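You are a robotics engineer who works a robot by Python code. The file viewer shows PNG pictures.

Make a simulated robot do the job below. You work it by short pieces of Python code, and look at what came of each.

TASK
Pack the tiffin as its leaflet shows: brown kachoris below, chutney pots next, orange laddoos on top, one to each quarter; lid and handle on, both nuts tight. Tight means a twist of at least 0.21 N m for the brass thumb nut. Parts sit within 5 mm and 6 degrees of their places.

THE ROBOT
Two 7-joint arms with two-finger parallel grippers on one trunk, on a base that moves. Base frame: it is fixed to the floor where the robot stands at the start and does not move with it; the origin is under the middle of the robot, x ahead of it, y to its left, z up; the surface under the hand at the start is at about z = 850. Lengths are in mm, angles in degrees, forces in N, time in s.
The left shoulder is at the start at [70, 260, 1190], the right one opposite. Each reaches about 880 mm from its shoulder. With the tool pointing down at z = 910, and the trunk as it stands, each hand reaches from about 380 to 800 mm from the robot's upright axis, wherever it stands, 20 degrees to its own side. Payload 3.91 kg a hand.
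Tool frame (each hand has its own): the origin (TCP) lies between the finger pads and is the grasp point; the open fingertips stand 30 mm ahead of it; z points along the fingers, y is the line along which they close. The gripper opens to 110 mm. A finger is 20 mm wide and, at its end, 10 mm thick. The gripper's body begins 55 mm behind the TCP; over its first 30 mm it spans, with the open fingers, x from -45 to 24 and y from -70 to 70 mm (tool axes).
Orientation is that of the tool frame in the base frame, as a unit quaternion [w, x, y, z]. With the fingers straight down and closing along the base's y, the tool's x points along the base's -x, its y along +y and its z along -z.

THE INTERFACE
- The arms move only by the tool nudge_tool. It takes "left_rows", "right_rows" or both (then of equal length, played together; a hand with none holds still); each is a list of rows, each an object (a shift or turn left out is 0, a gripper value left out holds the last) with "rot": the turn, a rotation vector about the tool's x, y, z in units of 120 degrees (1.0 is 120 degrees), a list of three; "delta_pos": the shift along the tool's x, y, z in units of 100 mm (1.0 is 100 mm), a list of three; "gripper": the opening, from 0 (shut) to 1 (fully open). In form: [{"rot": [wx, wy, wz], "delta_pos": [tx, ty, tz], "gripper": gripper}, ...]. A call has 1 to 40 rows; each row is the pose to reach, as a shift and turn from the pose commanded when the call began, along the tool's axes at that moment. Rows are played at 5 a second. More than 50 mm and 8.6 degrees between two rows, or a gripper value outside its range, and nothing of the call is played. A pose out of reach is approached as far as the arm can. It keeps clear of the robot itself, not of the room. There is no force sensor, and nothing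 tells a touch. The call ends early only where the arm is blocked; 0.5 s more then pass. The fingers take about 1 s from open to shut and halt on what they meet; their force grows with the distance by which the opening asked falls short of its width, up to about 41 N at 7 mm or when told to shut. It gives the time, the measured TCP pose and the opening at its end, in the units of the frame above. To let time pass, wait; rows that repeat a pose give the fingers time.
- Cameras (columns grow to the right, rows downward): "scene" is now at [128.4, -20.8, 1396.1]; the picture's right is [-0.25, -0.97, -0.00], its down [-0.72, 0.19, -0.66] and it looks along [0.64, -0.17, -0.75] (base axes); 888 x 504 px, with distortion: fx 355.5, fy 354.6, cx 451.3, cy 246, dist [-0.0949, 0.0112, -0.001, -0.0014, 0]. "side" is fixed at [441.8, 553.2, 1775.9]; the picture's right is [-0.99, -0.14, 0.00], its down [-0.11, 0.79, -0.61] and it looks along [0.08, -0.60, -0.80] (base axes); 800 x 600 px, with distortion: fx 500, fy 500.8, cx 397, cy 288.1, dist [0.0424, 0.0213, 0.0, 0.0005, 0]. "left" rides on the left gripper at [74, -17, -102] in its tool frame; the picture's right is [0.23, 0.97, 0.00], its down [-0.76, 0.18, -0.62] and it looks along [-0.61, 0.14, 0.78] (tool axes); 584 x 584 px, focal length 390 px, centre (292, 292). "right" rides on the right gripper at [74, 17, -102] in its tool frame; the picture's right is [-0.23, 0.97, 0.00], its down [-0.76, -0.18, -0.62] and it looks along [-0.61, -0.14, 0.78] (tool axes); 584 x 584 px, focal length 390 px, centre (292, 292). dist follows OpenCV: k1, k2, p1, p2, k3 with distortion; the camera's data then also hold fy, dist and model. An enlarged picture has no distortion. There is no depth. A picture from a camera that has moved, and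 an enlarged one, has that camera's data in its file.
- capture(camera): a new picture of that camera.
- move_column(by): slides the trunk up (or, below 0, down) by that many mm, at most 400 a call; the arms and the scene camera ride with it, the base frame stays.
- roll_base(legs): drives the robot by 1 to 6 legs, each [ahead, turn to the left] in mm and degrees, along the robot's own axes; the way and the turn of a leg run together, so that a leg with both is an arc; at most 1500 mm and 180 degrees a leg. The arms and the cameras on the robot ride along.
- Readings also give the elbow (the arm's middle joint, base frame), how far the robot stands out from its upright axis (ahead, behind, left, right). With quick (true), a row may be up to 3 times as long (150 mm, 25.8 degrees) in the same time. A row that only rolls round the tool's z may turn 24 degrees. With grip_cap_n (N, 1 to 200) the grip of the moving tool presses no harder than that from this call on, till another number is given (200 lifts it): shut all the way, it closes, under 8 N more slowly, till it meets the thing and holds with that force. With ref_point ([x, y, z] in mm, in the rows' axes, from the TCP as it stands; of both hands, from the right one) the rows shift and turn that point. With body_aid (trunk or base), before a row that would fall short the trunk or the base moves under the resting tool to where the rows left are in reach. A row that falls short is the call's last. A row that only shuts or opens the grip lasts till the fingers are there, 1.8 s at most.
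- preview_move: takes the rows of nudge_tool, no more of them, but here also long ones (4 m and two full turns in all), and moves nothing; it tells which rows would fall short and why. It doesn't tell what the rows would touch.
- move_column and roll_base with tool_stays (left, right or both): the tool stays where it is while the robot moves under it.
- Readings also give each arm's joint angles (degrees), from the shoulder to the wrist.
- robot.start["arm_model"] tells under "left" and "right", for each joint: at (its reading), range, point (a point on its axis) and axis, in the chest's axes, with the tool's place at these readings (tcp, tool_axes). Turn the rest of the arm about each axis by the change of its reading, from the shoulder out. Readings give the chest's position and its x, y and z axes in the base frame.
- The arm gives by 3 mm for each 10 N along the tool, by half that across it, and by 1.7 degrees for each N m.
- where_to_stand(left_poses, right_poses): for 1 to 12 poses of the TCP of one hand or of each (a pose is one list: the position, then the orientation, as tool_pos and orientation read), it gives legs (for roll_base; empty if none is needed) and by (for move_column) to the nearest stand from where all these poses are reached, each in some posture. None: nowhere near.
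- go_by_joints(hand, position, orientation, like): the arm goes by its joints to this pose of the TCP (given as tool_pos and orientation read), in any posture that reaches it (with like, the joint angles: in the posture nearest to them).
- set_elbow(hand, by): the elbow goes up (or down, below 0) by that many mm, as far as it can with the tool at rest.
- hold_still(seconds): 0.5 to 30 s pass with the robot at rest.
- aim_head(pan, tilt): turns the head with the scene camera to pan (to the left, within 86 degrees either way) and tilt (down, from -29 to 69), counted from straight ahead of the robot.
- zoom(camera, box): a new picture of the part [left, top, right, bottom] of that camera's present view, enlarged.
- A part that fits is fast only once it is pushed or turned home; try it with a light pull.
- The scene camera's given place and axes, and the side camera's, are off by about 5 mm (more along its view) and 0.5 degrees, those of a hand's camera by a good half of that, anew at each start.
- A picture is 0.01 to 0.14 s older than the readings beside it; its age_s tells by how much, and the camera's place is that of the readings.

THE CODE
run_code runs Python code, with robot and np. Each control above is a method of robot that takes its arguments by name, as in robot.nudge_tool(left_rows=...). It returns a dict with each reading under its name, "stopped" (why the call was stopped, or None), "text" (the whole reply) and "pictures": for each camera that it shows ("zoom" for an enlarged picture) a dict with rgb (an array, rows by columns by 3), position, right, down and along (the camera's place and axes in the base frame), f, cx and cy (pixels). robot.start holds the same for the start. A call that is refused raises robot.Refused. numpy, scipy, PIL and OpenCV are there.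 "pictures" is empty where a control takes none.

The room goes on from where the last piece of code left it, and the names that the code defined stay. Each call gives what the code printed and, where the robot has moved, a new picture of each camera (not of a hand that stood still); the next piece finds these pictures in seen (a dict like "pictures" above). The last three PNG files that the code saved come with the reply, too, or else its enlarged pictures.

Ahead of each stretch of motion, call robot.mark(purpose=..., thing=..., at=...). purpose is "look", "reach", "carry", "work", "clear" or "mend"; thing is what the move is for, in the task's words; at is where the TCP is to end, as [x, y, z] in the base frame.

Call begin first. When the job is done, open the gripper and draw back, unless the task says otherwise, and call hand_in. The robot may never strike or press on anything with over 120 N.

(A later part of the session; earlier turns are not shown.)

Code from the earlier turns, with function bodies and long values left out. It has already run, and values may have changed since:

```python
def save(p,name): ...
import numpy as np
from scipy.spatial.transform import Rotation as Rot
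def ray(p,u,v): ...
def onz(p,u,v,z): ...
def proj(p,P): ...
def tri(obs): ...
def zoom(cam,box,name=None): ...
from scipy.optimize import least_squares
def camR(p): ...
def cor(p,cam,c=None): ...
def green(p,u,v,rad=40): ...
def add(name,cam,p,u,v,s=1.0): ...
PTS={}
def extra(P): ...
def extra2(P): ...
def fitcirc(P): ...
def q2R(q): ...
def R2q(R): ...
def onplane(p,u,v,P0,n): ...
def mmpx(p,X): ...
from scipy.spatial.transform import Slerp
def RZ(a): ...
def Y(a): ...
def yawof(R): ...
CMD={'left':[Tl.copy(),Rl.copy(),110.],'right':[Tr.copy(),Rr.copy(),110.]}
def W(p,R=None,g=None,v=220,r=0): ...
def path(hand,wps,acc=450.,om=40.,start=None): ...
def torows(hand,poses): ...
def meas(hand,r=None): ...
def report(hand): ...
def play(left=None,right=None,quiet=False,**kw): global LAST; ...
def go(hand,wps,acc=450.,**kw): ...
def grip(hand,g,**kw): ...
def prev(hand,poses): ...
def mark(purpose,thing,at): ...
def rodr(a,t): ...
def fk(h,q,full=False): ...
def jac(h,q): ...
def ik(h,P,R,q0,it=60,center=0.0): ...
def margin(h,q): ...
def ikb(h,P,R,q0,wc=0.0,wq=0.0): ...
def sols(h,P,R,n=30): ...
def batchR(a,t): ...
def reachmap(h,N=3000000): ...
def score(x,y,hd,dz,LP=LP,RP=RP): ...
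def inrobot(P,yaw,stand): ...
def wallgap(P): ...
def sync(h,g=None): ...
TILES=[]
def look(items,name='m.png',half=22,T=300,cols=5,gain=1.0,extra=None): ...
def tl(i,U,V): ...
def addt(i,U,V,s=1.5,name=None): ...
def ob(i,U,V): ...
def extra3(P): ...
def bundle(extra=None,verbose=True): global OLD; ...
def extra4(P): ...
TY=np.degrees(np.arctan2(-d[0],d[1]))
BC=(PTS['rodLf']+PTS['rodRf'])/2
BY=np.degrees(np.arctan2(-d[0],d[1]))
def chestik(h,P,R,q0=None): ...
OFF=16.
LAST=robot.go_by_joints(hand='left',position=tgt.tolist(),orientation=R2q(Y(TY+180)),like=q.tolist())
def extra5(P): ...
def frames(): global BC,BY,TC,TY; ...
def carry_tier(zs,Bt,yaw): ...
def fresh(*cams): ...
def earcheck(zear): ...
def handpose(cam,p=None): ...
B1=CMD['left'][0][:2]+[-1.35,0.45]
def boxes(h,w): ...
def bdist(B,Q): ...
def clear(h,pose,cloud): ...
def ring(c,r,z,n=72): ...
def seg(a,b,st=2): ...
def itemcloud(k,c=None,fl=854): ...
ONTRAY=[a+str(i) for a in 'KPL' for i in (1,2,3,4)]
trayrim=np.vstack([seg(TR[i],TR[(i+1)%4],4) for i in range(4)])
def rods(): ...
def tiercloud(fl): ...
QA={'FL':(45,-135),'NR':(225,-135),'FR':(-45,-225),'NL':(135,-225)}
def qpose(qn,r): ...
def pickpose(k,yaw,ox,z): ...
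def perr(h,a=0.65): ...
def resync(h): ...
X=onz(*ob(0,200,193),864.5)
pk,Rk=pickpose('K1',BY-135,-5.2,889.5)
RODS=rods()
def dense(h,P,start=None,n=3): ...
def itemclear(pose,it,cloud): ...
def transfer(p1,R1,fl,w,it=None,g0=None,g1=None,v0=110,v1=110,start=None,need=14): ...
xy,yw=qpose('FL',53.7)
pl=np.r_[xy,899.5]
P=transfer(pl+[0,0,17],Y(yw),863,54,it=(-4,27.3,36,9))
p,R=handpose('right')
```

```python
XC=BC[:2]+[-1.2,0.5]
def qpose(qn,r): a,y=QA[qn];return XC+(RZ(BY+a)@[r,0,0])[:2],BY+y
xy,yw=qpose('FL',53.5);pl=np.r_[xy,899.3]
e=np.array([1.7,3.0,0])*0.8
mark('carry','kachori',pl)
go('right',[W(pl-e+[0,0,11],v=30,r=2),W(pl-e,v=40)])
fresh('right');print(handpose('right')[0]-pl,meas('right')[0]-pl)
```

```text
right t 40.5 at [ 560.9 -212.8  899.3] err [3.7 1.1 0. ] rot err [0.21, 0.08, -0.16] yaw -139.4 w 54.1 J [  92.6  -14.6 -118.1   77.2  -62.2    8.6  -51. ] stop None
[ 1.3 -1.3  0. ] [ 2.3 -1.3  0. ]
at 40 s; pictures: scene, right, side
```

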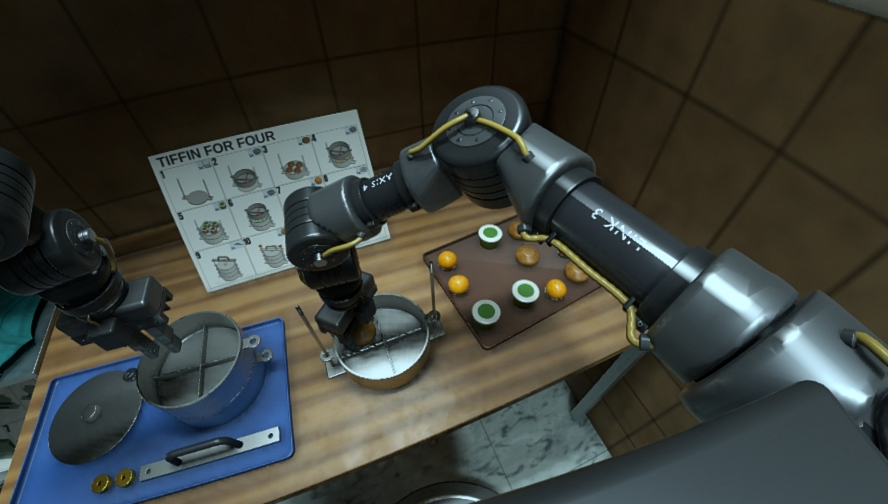

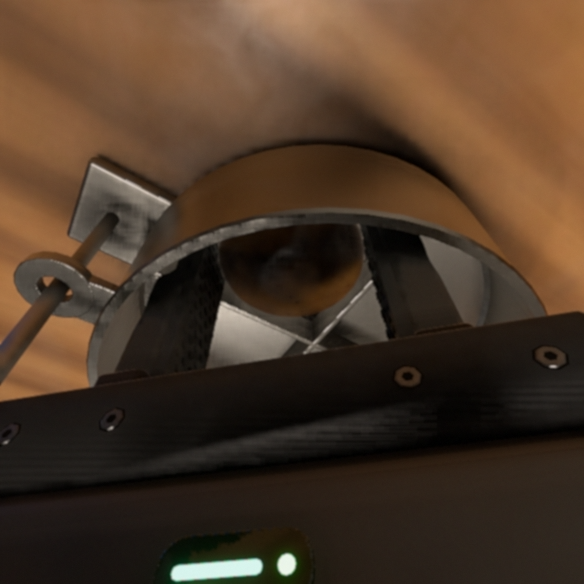

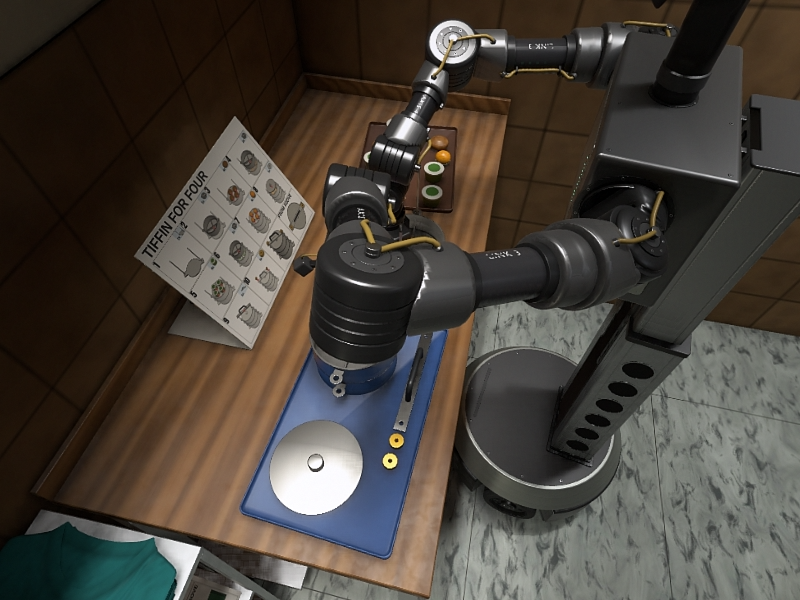

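```python
BIAS_T=np.array([0.6,0.,0.3]);BIAS_B=np.array([2.0,1.6,0.])
def release_and_pick(k,yaw,ox,z,fl,gopen,gpick,thing,cap=6,fl_thing=None):
    p,R,_=CMD['right']
    pk,Rk=pickpose(k,yaw,ox,z)
    mark('clear',fl_thing or thing,p+[0,0,50])
    play(right=[(p,R,gopen)],quiet=True)
    mark('reach',thing,pk)
    P=transfer(pk-BIAS_T,Rk,fl,gopen,g0=gopen,g1=gpick,v0=70,v1=60)
    cl=np.vstack([itemcloud(j) for j in ONTRAY if j!=k]+[trayrim]);print('pick gap %.1f'%clear('right',(pk,Rk,gpick),cl))
    play(right=P);print('pick err',perr('right')-BIAS_T)
    grip('right',0,grip_cap_n=cap);ONTRAY.remove(k)
release_and_pick('K2',BY-135,4.8,889.5,863,58.5,67,'kachori')
fresh()
def itemat(qn,r,z): a,_=QA[qn];return np.r_[XC+(RZ(BY+a)@[r,0,0])[:2],z]
p,R=handpose('right')
look([('scene','FL',itemat('FL',47.6,874.5)),('scene','xb'),('right','held',p+R@[4.8,0,25])],half=42,T=400,gain=1.2)
```

```text
route z 960 bulge 30 rod gap 10.5 rows 16
pick gap 15.8
right t 44.7 at [ 568.4 -611.1  889.1] err [ 0.3  0.6 -0.1] rot err [0.08, -0.21, 0.09] yaw -139.1 w 66.8 J [  94.7   30.4 -126.1   81.2  -57.1    8.9  -92.4] stop None
pick err [-1.   1.5  0.3]
right t 46.3 at [ 567.6 -611.4  888.3] err [-0.5  0.3 -0.9] rot err [0.08, -0.21, 0.09] yaw -139.1 w 53.7 J [  94.7   30.4 -126.1   81.2  -57.1    8.8  -92.4] stop None
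at 46 s; pictures: scene, right, side, m.png
```

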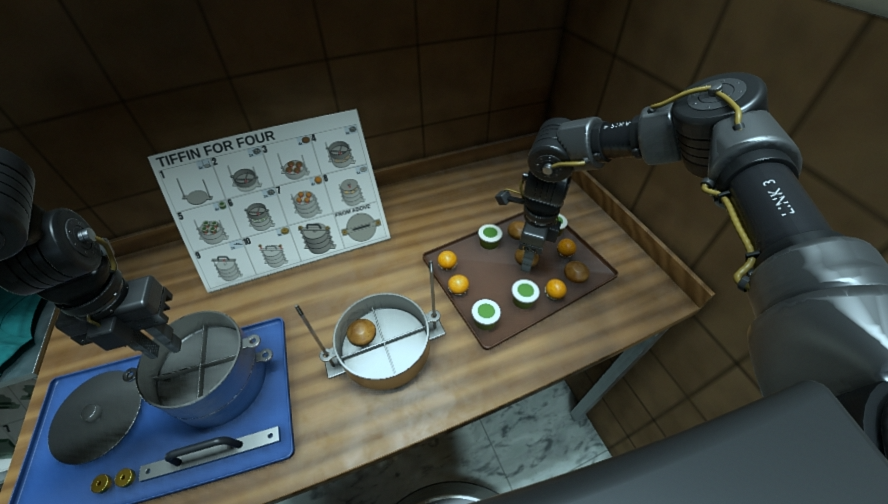

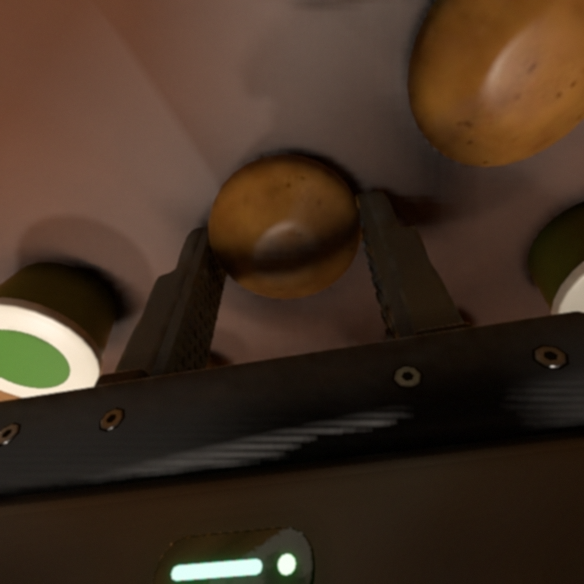

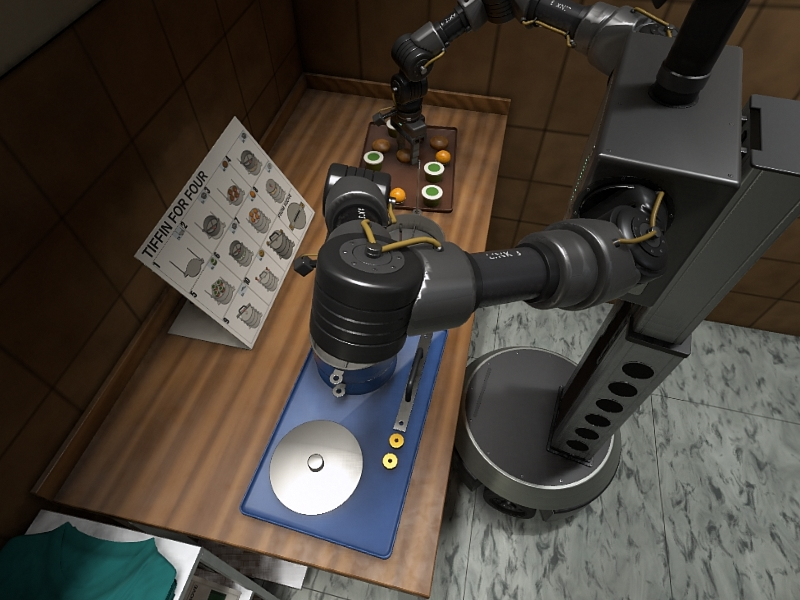

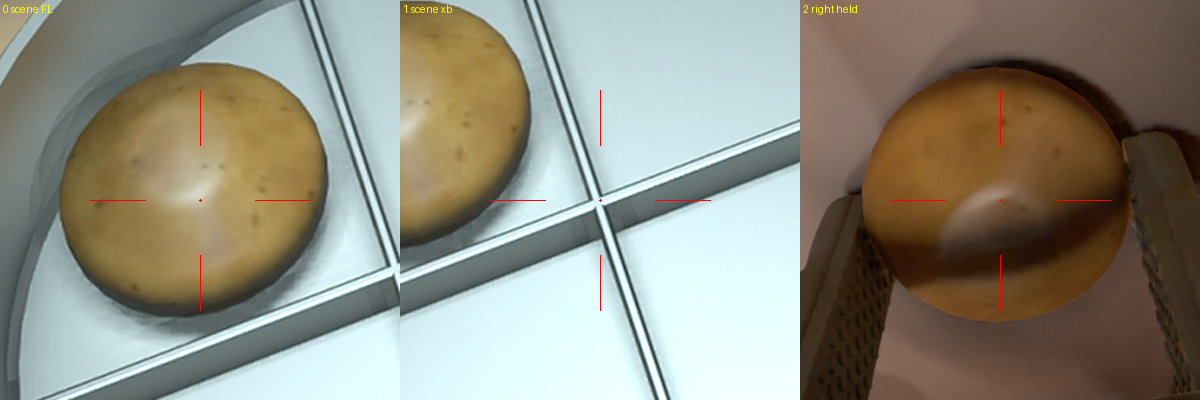

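```python
XC=BC[:2]+[-0.8,0.4]
def carry_place(qn,rg,z,fl,it,w,thing,yaw=None,hover=17):
    xy,yw=qpose(qn,rg);yw=yw if yaw is None else yaw;pl=np.r_[xy,z]
    P=transfer(pl-BIAS_B+[0,0,hover],Y(yw),fl,w,it=it,v0=70,v1=60)
    mark('carry',thing,pl)
    play(right=P);e=perr('right',.8);print('hover err',e-BIAS_B)
    assert np.linalg.norm(e-BIAS_B)<5 and abs(LAST['right_gripper_width']-w)<3
    e=BIAS_B+0.75*(e-BIAS_B);e[2]*=.5
    go('right',[W(pl-e+[0,0,hover*.6],v=40,r=3),W(pl-e,v=40)])
    fresh('right');print('placed at',handpose('right')[0]-pl)
carry_place('NR',53.4,899.5,863,(5.8,27.3,36,9),54,'kachori')
```

```text
route z 1045 bulge 80 rod gap 11.6 rows 21
right t 50.9 at [ 475.2 -281.8  914.2] err [-0.8  1.2 -2.3] rot err [0.08, -0.21, 0.09] yaw -139.1 w 53.7 J [  95.5   -1.6 -115.8  107.   -63.6   -2.1  -37.6] stop None
hover err [-2.8  0.1 -1.1]
right t 52.0 at [ 478.  -280.6  900.6] err [-0.1  2.5  0.7] rot err [0.04, -0.11, 0.09] yaw -139.1 w 53.7 J [  94.4   -2.4 -117.8  105.1  -61.8   -2.7  -38.8] stop None
placed at [-0.5  1.9  1.8]
at 52 s; pictures: scene, right, side
```

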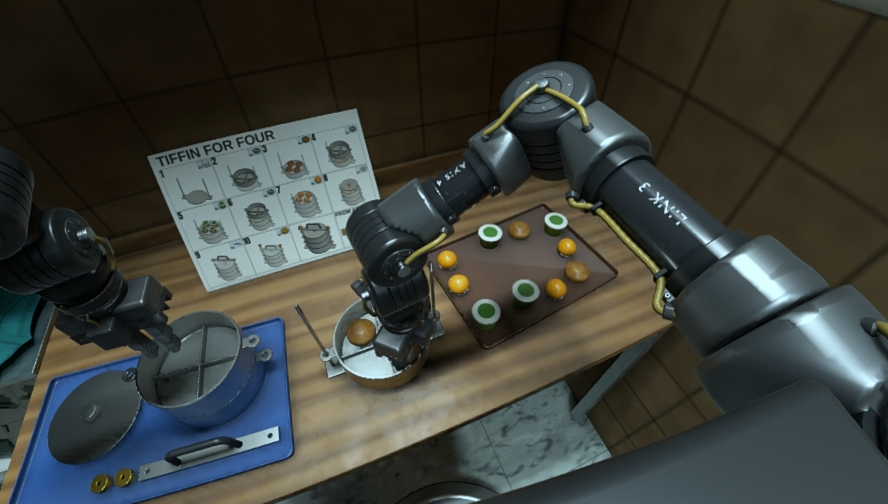

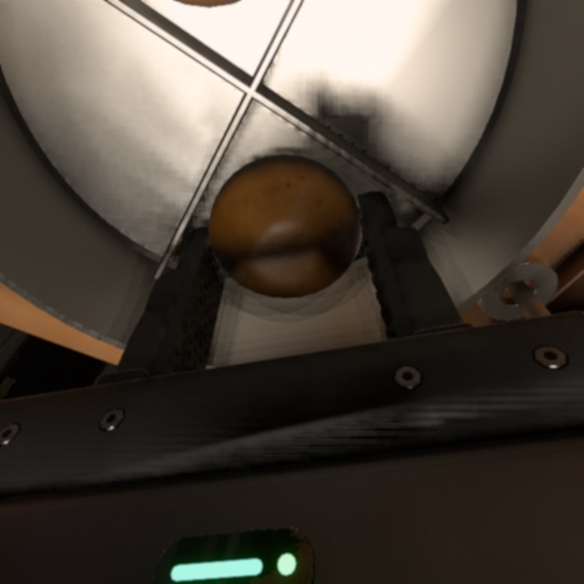

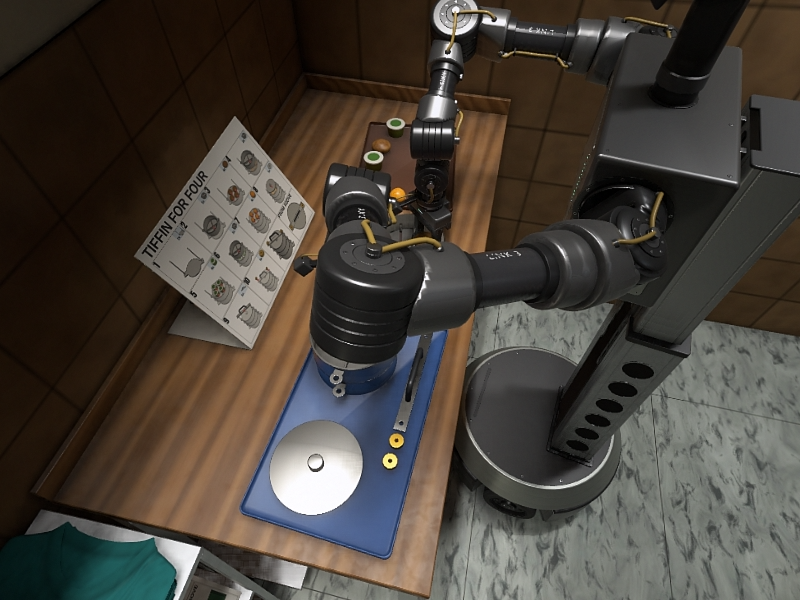

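```python
fresh()
look([('right','xb'),('scene','xb'),('right','earR',np.r_[PTS['rodRf'][:2],904.5]),('scene','earL',np.r_[PTS['rodLf'][:2],904.5])],name='a.png',T=400,gain=1.2)
T_a=list(TILES)
release_and_pick('K3',BY-225,-5.5,889.5,863,58.3,67,'kachori')
fresh();p,R=handpose('right')
look([('scene','NR',itemat('NR',47.6,874.5)),('scene','xb'),('right','held',p+R@[-5.5,0,25])],half=42,T=400,gain=1.2)
```

```text
route z 1045 bulge 80 rod gap 9.8 rows 24
pick gap 7.1
right t 57.8 at [ 649.2 -639.6  887.2] err [-1.6  2.9 -2. ] rot err [0.15, 0.06, -0.15] yaw 130.6 w 66.6 J [  87.9   17.9 -123.3   44.1  -63.5   22.3  -22.3] stop None
pick err [-2.3  2.6 -1.9]
right t 59.6 at [ 649.5 -639.7  887.6] err [-1.3  2.8 -1.6] rot err [0.15, 0.06, -0.15] yaw 130.6 w 54.2 J [  87.9   17.6 -123.5   43.5  -63.5   22.6  -22.5] stop None
at 60 s; pictures: scene, right, side, a.png, m.png
```

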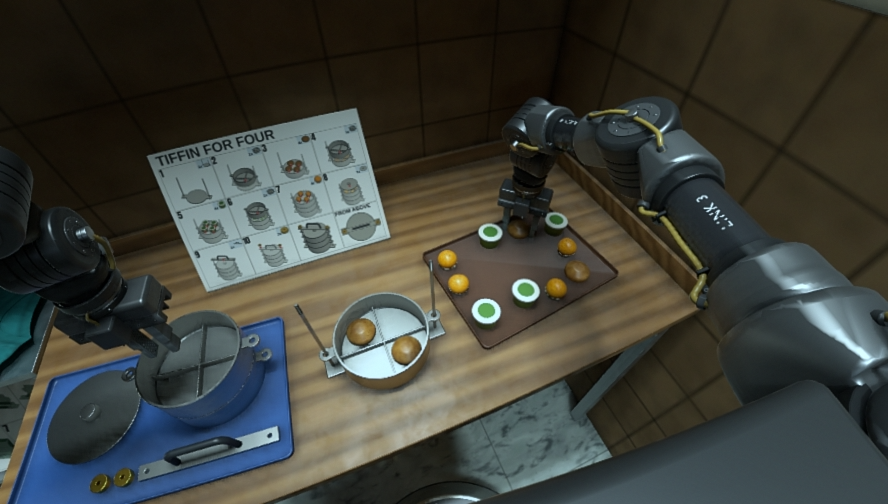

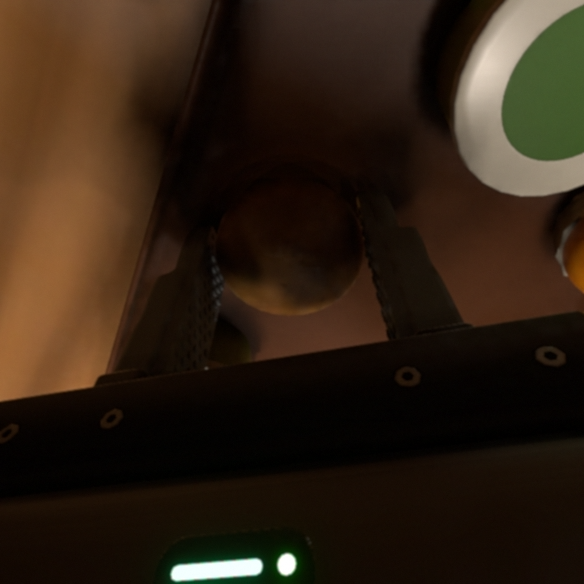

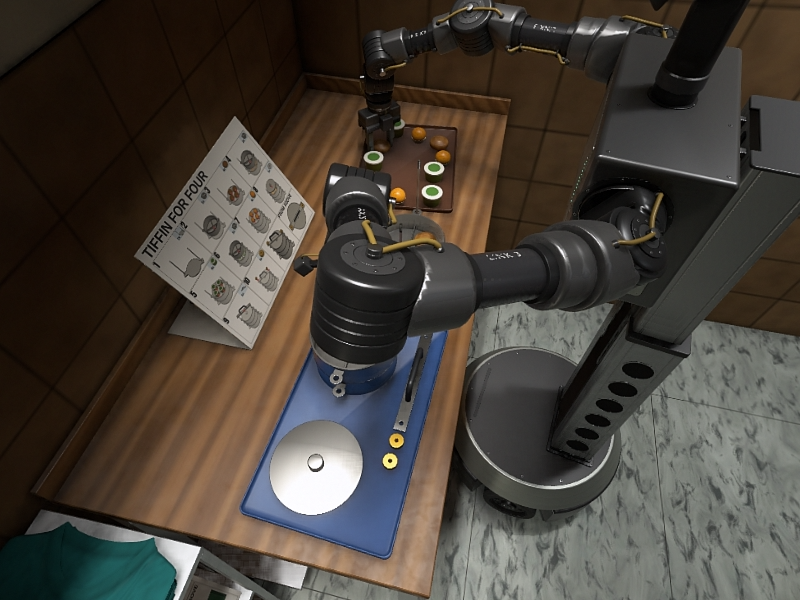

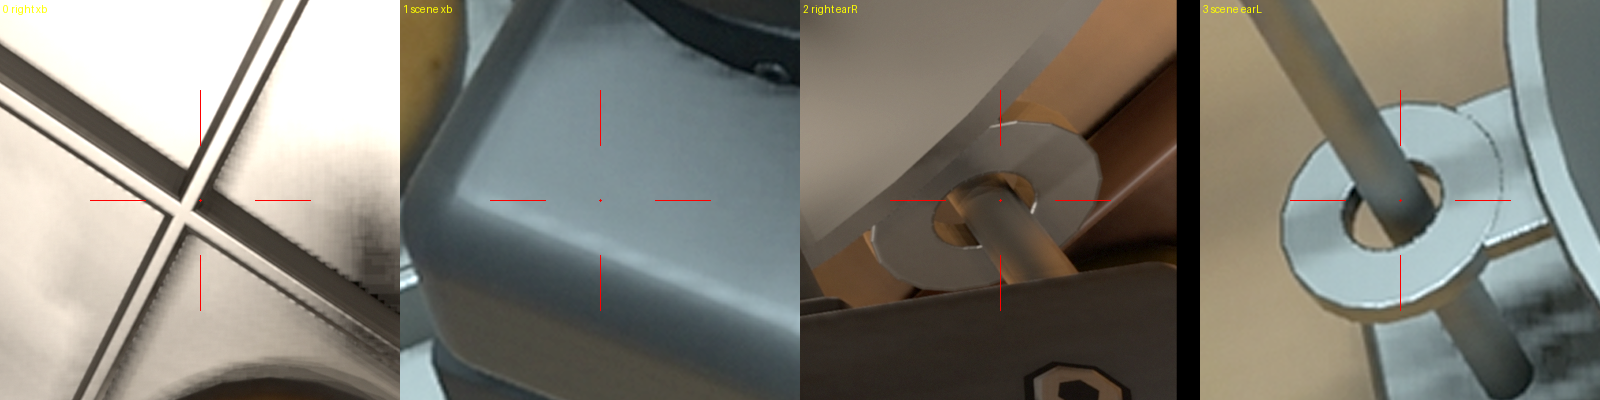

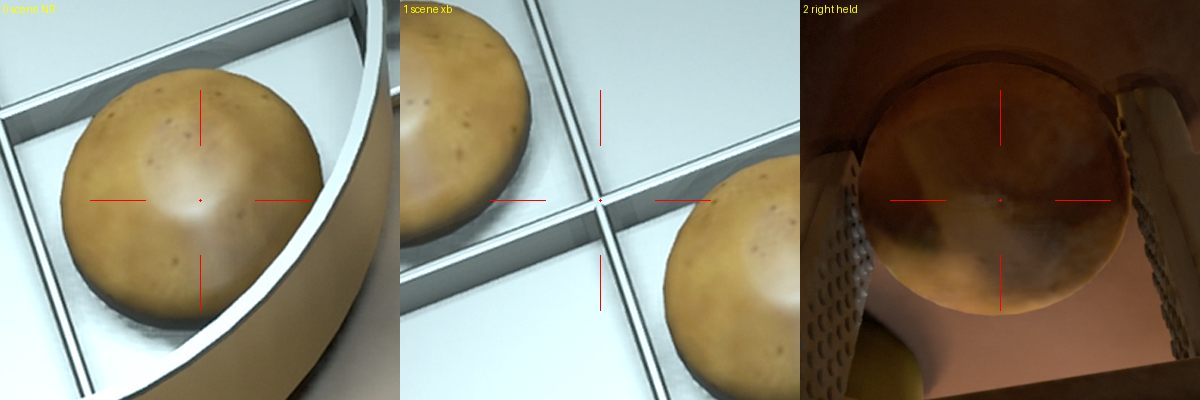

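```python
XC=BC[:2]+[-0.5,0.5];BIAS_B=np.array([0.8,2.0,-0.2]);BIAS_T=np.array([-0.8,1.8,-0.5])
carry_place('FR',52,899,863,(-2.5,27.3,34,7),54,'kachori')
```

```text
route z 964 bulge -45 rod gap 8.7 rows 15
right t 63.0 at [ 552.5 -288.1  915.8] err [ 0.6 -0.3 -0.4] rot err [0.2, 0.16, -0.15] yaw 130.6 w 54.2 J [  92.1   -1.7 -111.8   88.2  -68.     2.9   35.7] stop None
hover err [-0.5 -0.5 -0.2]
right t 64.0 at [ 554.1 -287.   897.9] err [ 1.9  0.4 -1.3] rot err [0.15, 0.06, -0.15] yaw 130.6 w 54.2 J [  90.4   -2.2 -112.8   86.4  -67.1    1.8   34.6] stop None
placed at [-0.8 -1.4 -0.5]
at 64 s; pictures: scene, right, side
```

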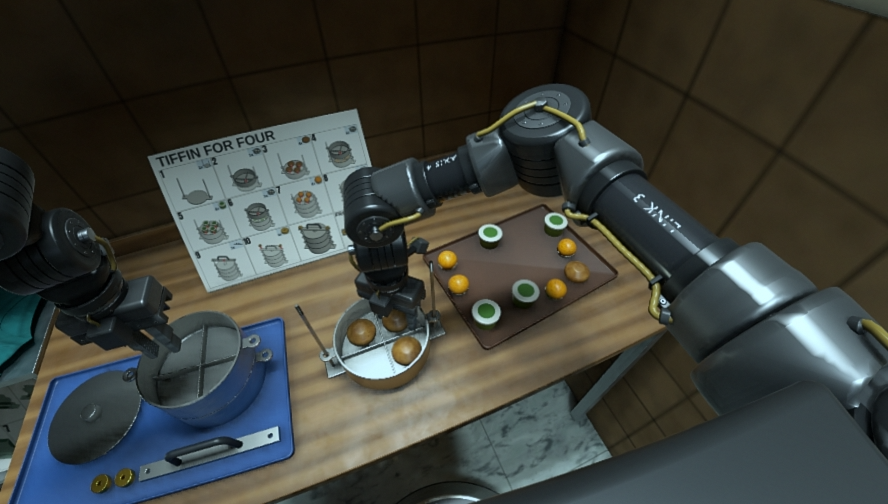

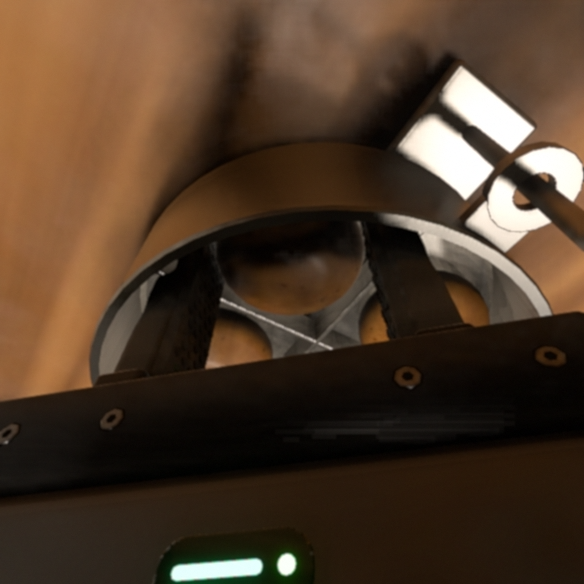

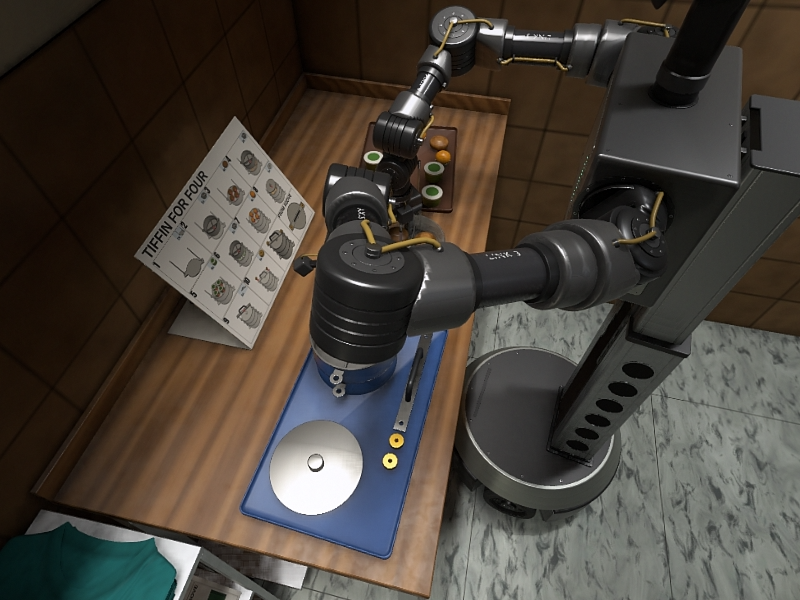

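```python
print(LAST['right_elbow'],LAST['chest position'])
C=np.array(LAST['chest axes']).T;c=np.array(LAST['chest position'])
print('model elbow',C@fk('right',LAST['right_joint angles'],True)[2][3]+c)
for P in [(483,-679,890),(483,-679,960),(546,-699,890),(617,-722,900),(466,-604,890)]:
    o=[]
    for j5 in (-50,-58,-66,-74):
        def f(q):
            p,r=fk('right',q);return np.r_[C@p+c-P,Rot.from_matrix(C@r@Y(-229).T).as_rotvec()*200,(q[4]-j5)*3]
        s=least_squares(f,[95,50,-120,90,-60,5,0.]);E=C@fk('right',s.x,True)[2][3]+c;o.append((j5,round(s.x[2]),round(wallgap(E))))
    print(P,o)
```

```text
[463.7, -485.5, 1257.5] [80.6, -169.6, 1265.4]
model elbow [ 463.4 -486.4 1256.1]
(483, -679, 890) [(-50, -138, 138), (-58, -127, 126), (-66, -114, 118), (-74, -100, 113)]
(483, -679, 960) [(-50, -145, 144), (-58, -135, 129), (-66, -124, 118), (-74, -112, 110)]
(546, -699, 890) [(-50, -137, 173), (-58, -126, 162), (-66, -114, 155), (-74, -100, 151)]
(617, -722, 900) [(-50, -141, 233), (-58, -132, 231), (-66, -121, 231), (-74, -107, 236)]
(466, -604, 890) [(-50, -137, 160), (-58, -126, 145), (-66, -115, 135), (-74, -103, 129)]
at 64 s; pictures: none, as the robot has not moved
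```

```python
release_and_pick('K4',BY-215,5.0,889.5,863,58,67,'kachori')
print('elbow gap',wallgap(LAST['right_elbow']))
fresh();p,R=handpose('right')
look([('scene','FR',itemat('FR',47.6,874.5)),('scene','xb'),('right','held',p+R@[5,0,25])],half=42,T=400,gain=1.2)
```

```text
route z 1045 bulge 60 rod gap 9.2 rows 22
pick gap 12.3
right t 69.8 at [ 480.3 -675.6  888.5] err [ 0.1  1.7 -1.5] rot err [0.15, 0.07, -0.28] yaw 140.5 w 67.0 J [  95.5   47.  -124.8   94.6  -59.     1.6  -17.4] stop None
pick err [-0.1 -0.3 -0.3]
right t 71.6 at [ 480.5 -675.6  888.1] err [ 0.3  1.7 -1.9] rot err [0.15, 0.07, -0.28] yaw 140.5 w 53.6 J [  95.4   46.9 -124.8   94.5  -59.     1.6  -17.4] stop None
elbow gap 125.6835000000001
at 72 s; pictures: scene, right, side, m.png
```

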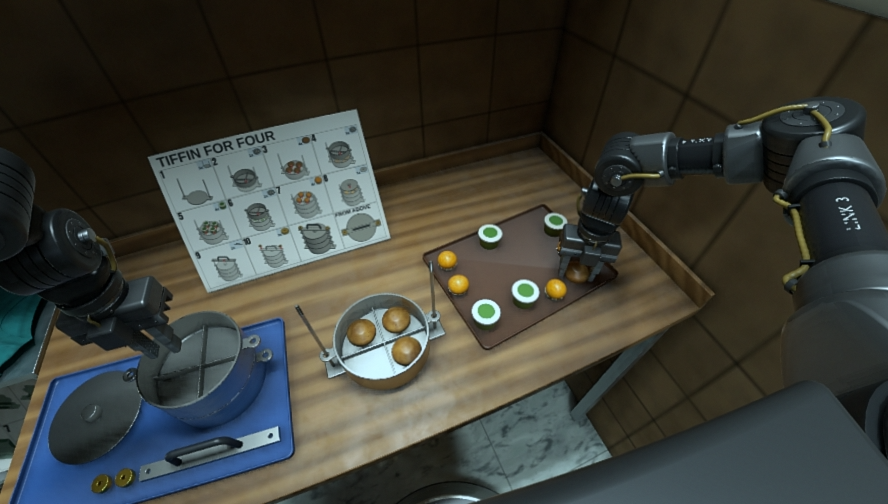

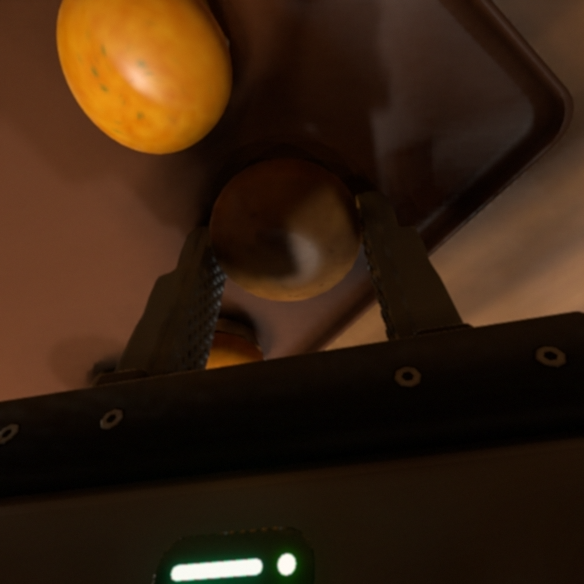

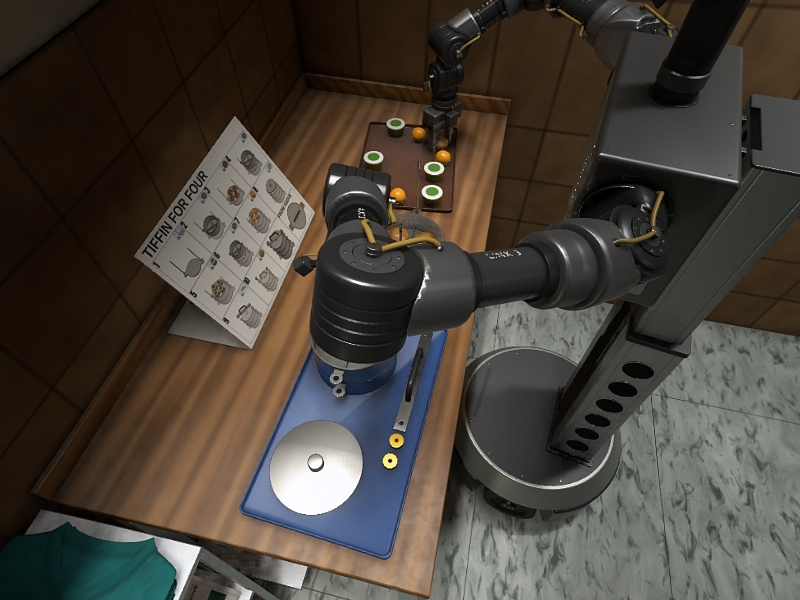

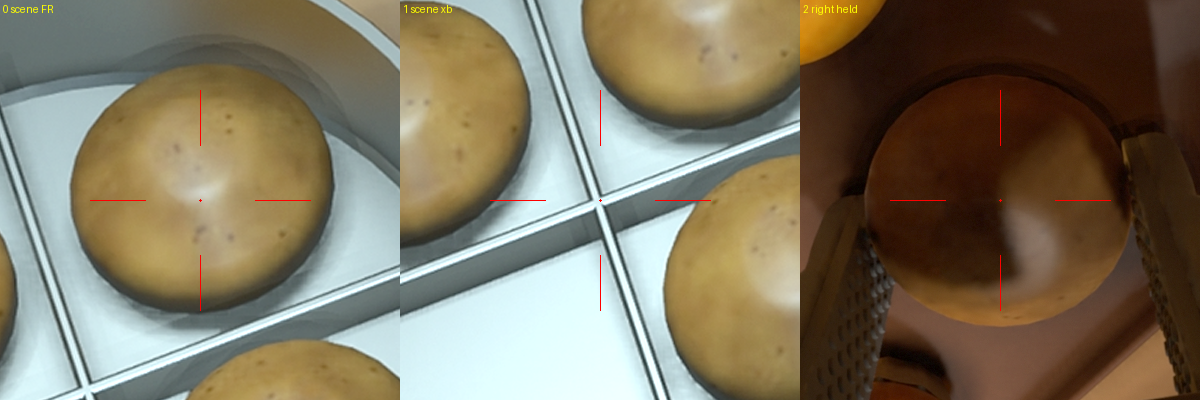

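```python
carry_place('NL',53.0,899.5,863,(5,27.3,35,8),54,'kachori')
```

```text
route z 1045 bulge 30 rod gap 12.7 rows 23
right t 76.7 at [ 483.4 -206.3  915.3] err [ 0.1  2.  -1.4] rot err [0.51, 0.02, -0.31] yaw 130.5 w 53.9 J [  94.7  -12.1 -114.1   97.1  -64.2    1.5   54.2] stop None
hover err [ 0.1  0.8 -0.5]
right t 77.6 at [ 483.3 -207.3  899.9] err [0.  1.6 0.1] rot err [0.51, 0.02, -0.31] yaw 130.5 w 53.9 J [  92.8  -12.3 -115.4   95.8  -63.5    0.1   53.2] stop None
placed at [-2.  -0.8 -0.1]
at 78 s; pictures: scene, right, side
```

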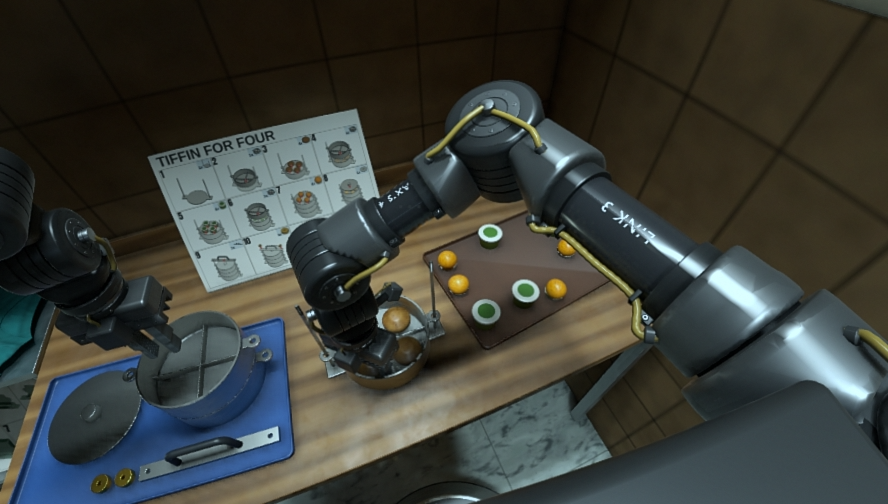

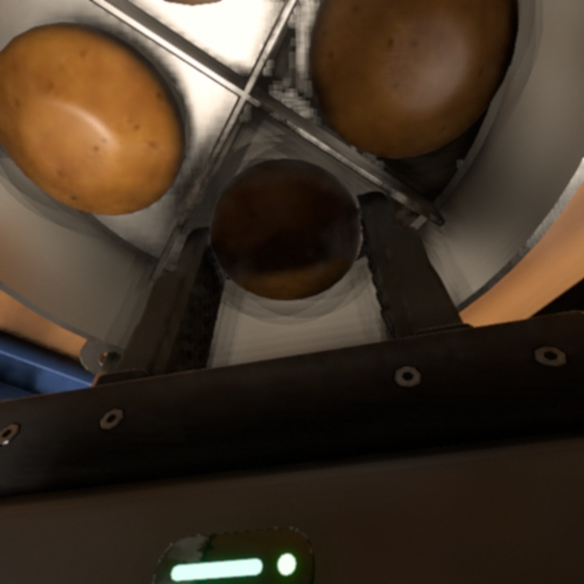

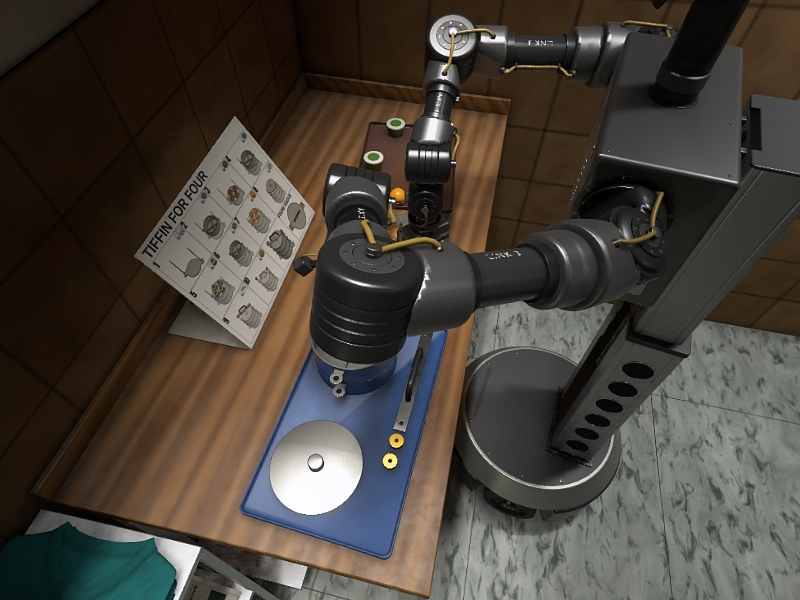

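```python
for k in ('P1','P2','P3','P4'):
    cl=np.vstack([itemcloud(j) for j in ONTRAY if j!=k]+[trayrim,RODS])
    print(k,[(yw,round(clear('right',(np.r_[PTS[k][:2],900],Y(yw),68),cl))) for yw in range(-124,-260,-15)])
def release_and_hover(k,yaw,z,fl,gopen,gpick,thing):
    p,R,_=CMD['right'];pk,Rk=pickpose(k,yaw,0,z)
    mark('clear',thing,pk)
    play(right=[(p,R,gopen)],quiet=True)
    play(right=transfer(pk-BIAS_T,Rk,fl,gopen,g0=gopen,g1=gpick,v0=70,v1=80));print(perr('right')-BIAS_T)
release_and_hover('P2',BY-225,945,863,58,68,'kachori')
fresh()
look([('scene',q,itemat(q,47.4,875)) for q in ('FL','FR','NL','NR')]+[('scene','xb'),('scene','rodLt'),('scene','rodRt'),('right','P2')],half=42,T=400,cols=4,gain=1.1)
```

```text
P1 [(-124, 12), (-139, 12), (-154, 11), (-169, 11), (-184, 11), (-199, 11), (-214, 11), (-229, 11), (-244, 14), (-259, 17)]
P2 [(-124, 19), (-139, 25), (-154, 16), (-169, 7), (-184, 3), (-199, 4), (-214, 3), (-229, 9), (-244, 16), (-259, 16)]
P3 [(-124, 8), (-139, 9), (-154, 14), (-169, 24), (-184, 26), (-199, 16), (-214, 10), (-229, 8), (-244, 8), (-259, 8)]
P4 [(-124, 6), (-139, 6), (-154, 6), (-169, 5), (-184, 5), (-199, 5), (-214, 5), (-229, 5), (-244, 7), (-259, 13)]
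route z 1045 bulge -45 rod gap 13.1 rows 17
right t 82.1 at [ 488.  -538.3  945.9] err [1.2 1.7 0.4] rot err [0.31, -0.14, -0.05] yaw 130.7 w 67.9 J [  99.6   35.7 -118.   110.6  -66.1   -0.3   18.5] stop None
[0.9 0.5 0.7]
at 82 s; pictures: scene, right, side, m.png
```

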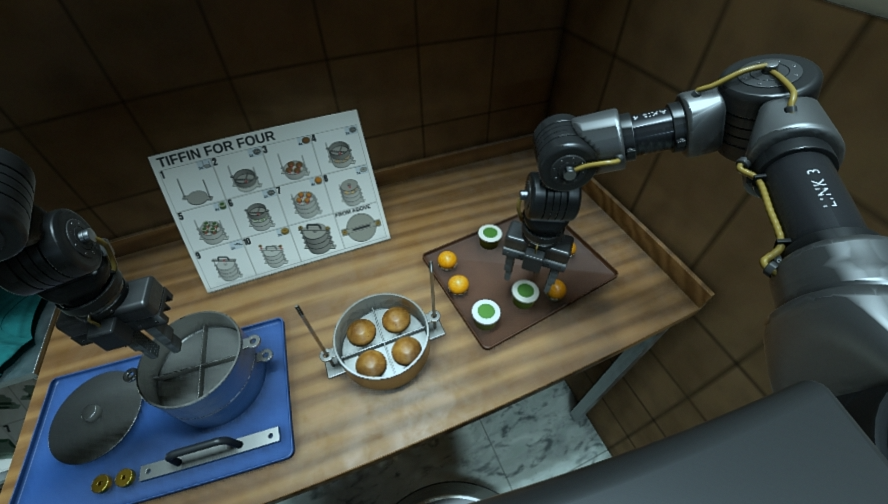

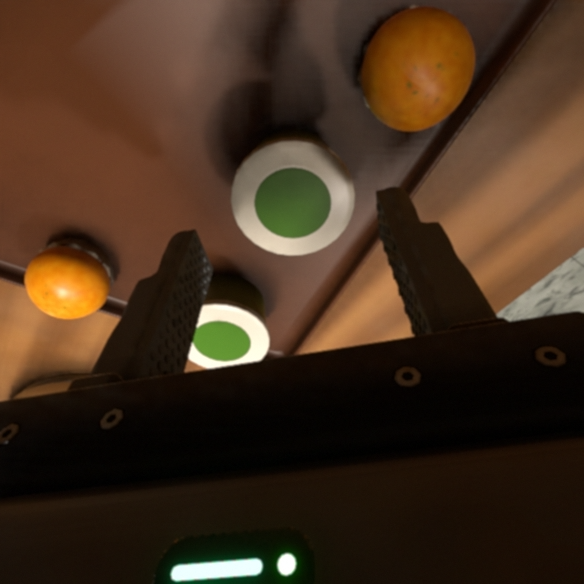

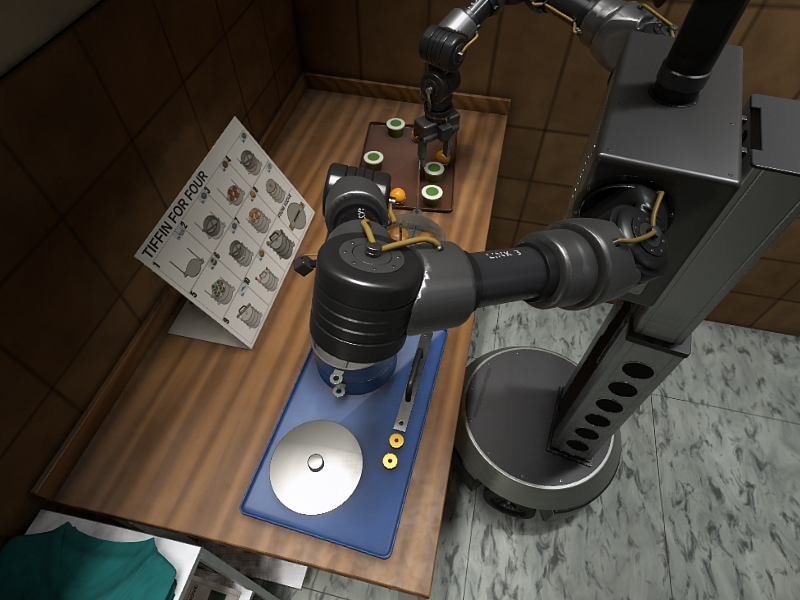

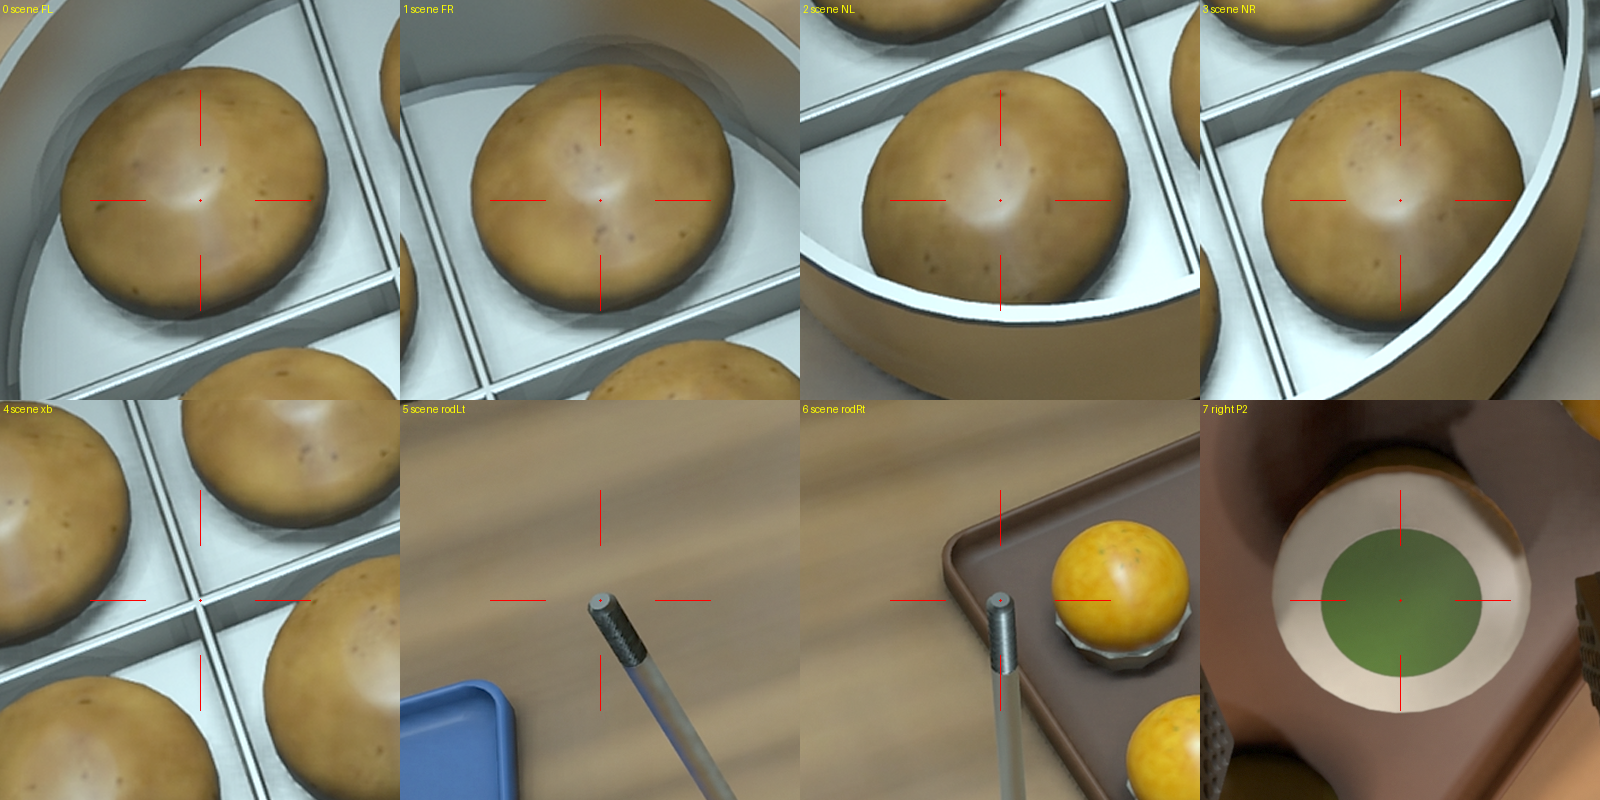

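```python
PTS['x2']=PTS['x3']-[0,0,53.2]
p,R=handpose('left');print(p-CMD['left'][0],yawof(R),TY+180)
look([('left','e2L'),('left','e2R'),('left','x2'),('left','n1'),('left','n2'),('left','hL'),('scene','e2L'),('scene','e2R'),('scene','x2'),('scene','hR')],gain=1.2)
```

```text
[0.1 2.9 2.2] 171.88294428991935 172.03075501950778
at 82 s; pictures: m.png
```

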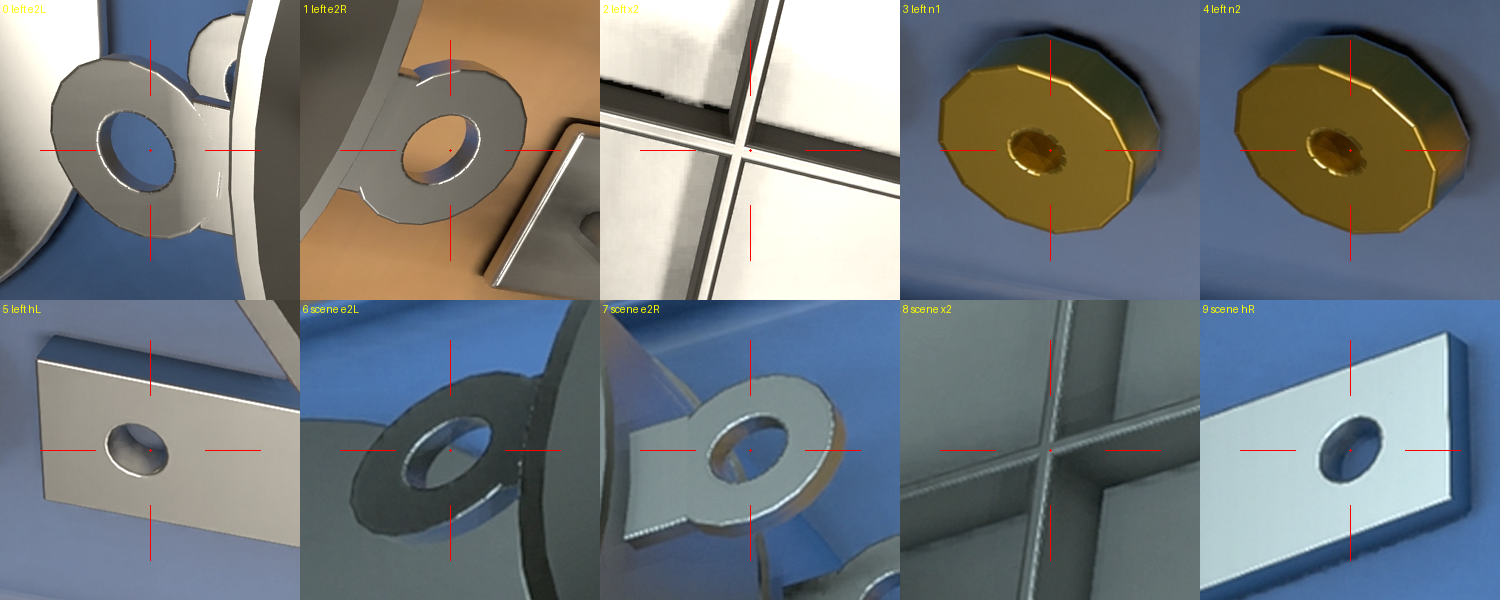

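```python
G=(PTS['e2L']+PTS['e2R'])/2+RZ(TY)@[-OFF,0,0]
mark('reach','second tier',np.r_[G[:2],945])
go('left',[W(np.r_[G[:2],970],Y(TY+180),22,v=150),W(np.r_[G[:2],944.8],v=60)])
grip('left',0,grip_cap_n=200)
assert 1<LAST['left_gripper_width']<4.5
mark('carry','second tier',np.r_[B1,947])
play(left=carry_tier(968,B1,BY+180))
fresh('left','scene','side')
earcheck(1074)
```

```text
left t 84.0 at [574.9  52.1 944.1] err [ 0.3 -0.9 -0.7] rot err [-0.11, 0.01, -0.29] yaw 171.7 w 22.2 J [ 103.7   47.8 -123.9  121.7  -65.    -4.1  -14.2] stop None
left t 84.6 at [574.5  52.3 945.8] err [-0.1 -0.7  1. ] rot err [-0.11, 0.01, -0.29] yaw 171.7 w 2.3 J [ 103.8   47.8 -123.9  121.8  -65.    -4.   -14.2] stop None
left t 88.6 at [ 502.  -246.8 1067.2] err [ 0.1 -1.5  1.2] rot err [-0.11, 0.12, -0.23] yaw 175.5 w 2.4 J [ 115.1    2.8 -109.1  112.   -64.2   16.9   28.1] stop None
at 89 s; pictures: scene, left, side, m.png
```

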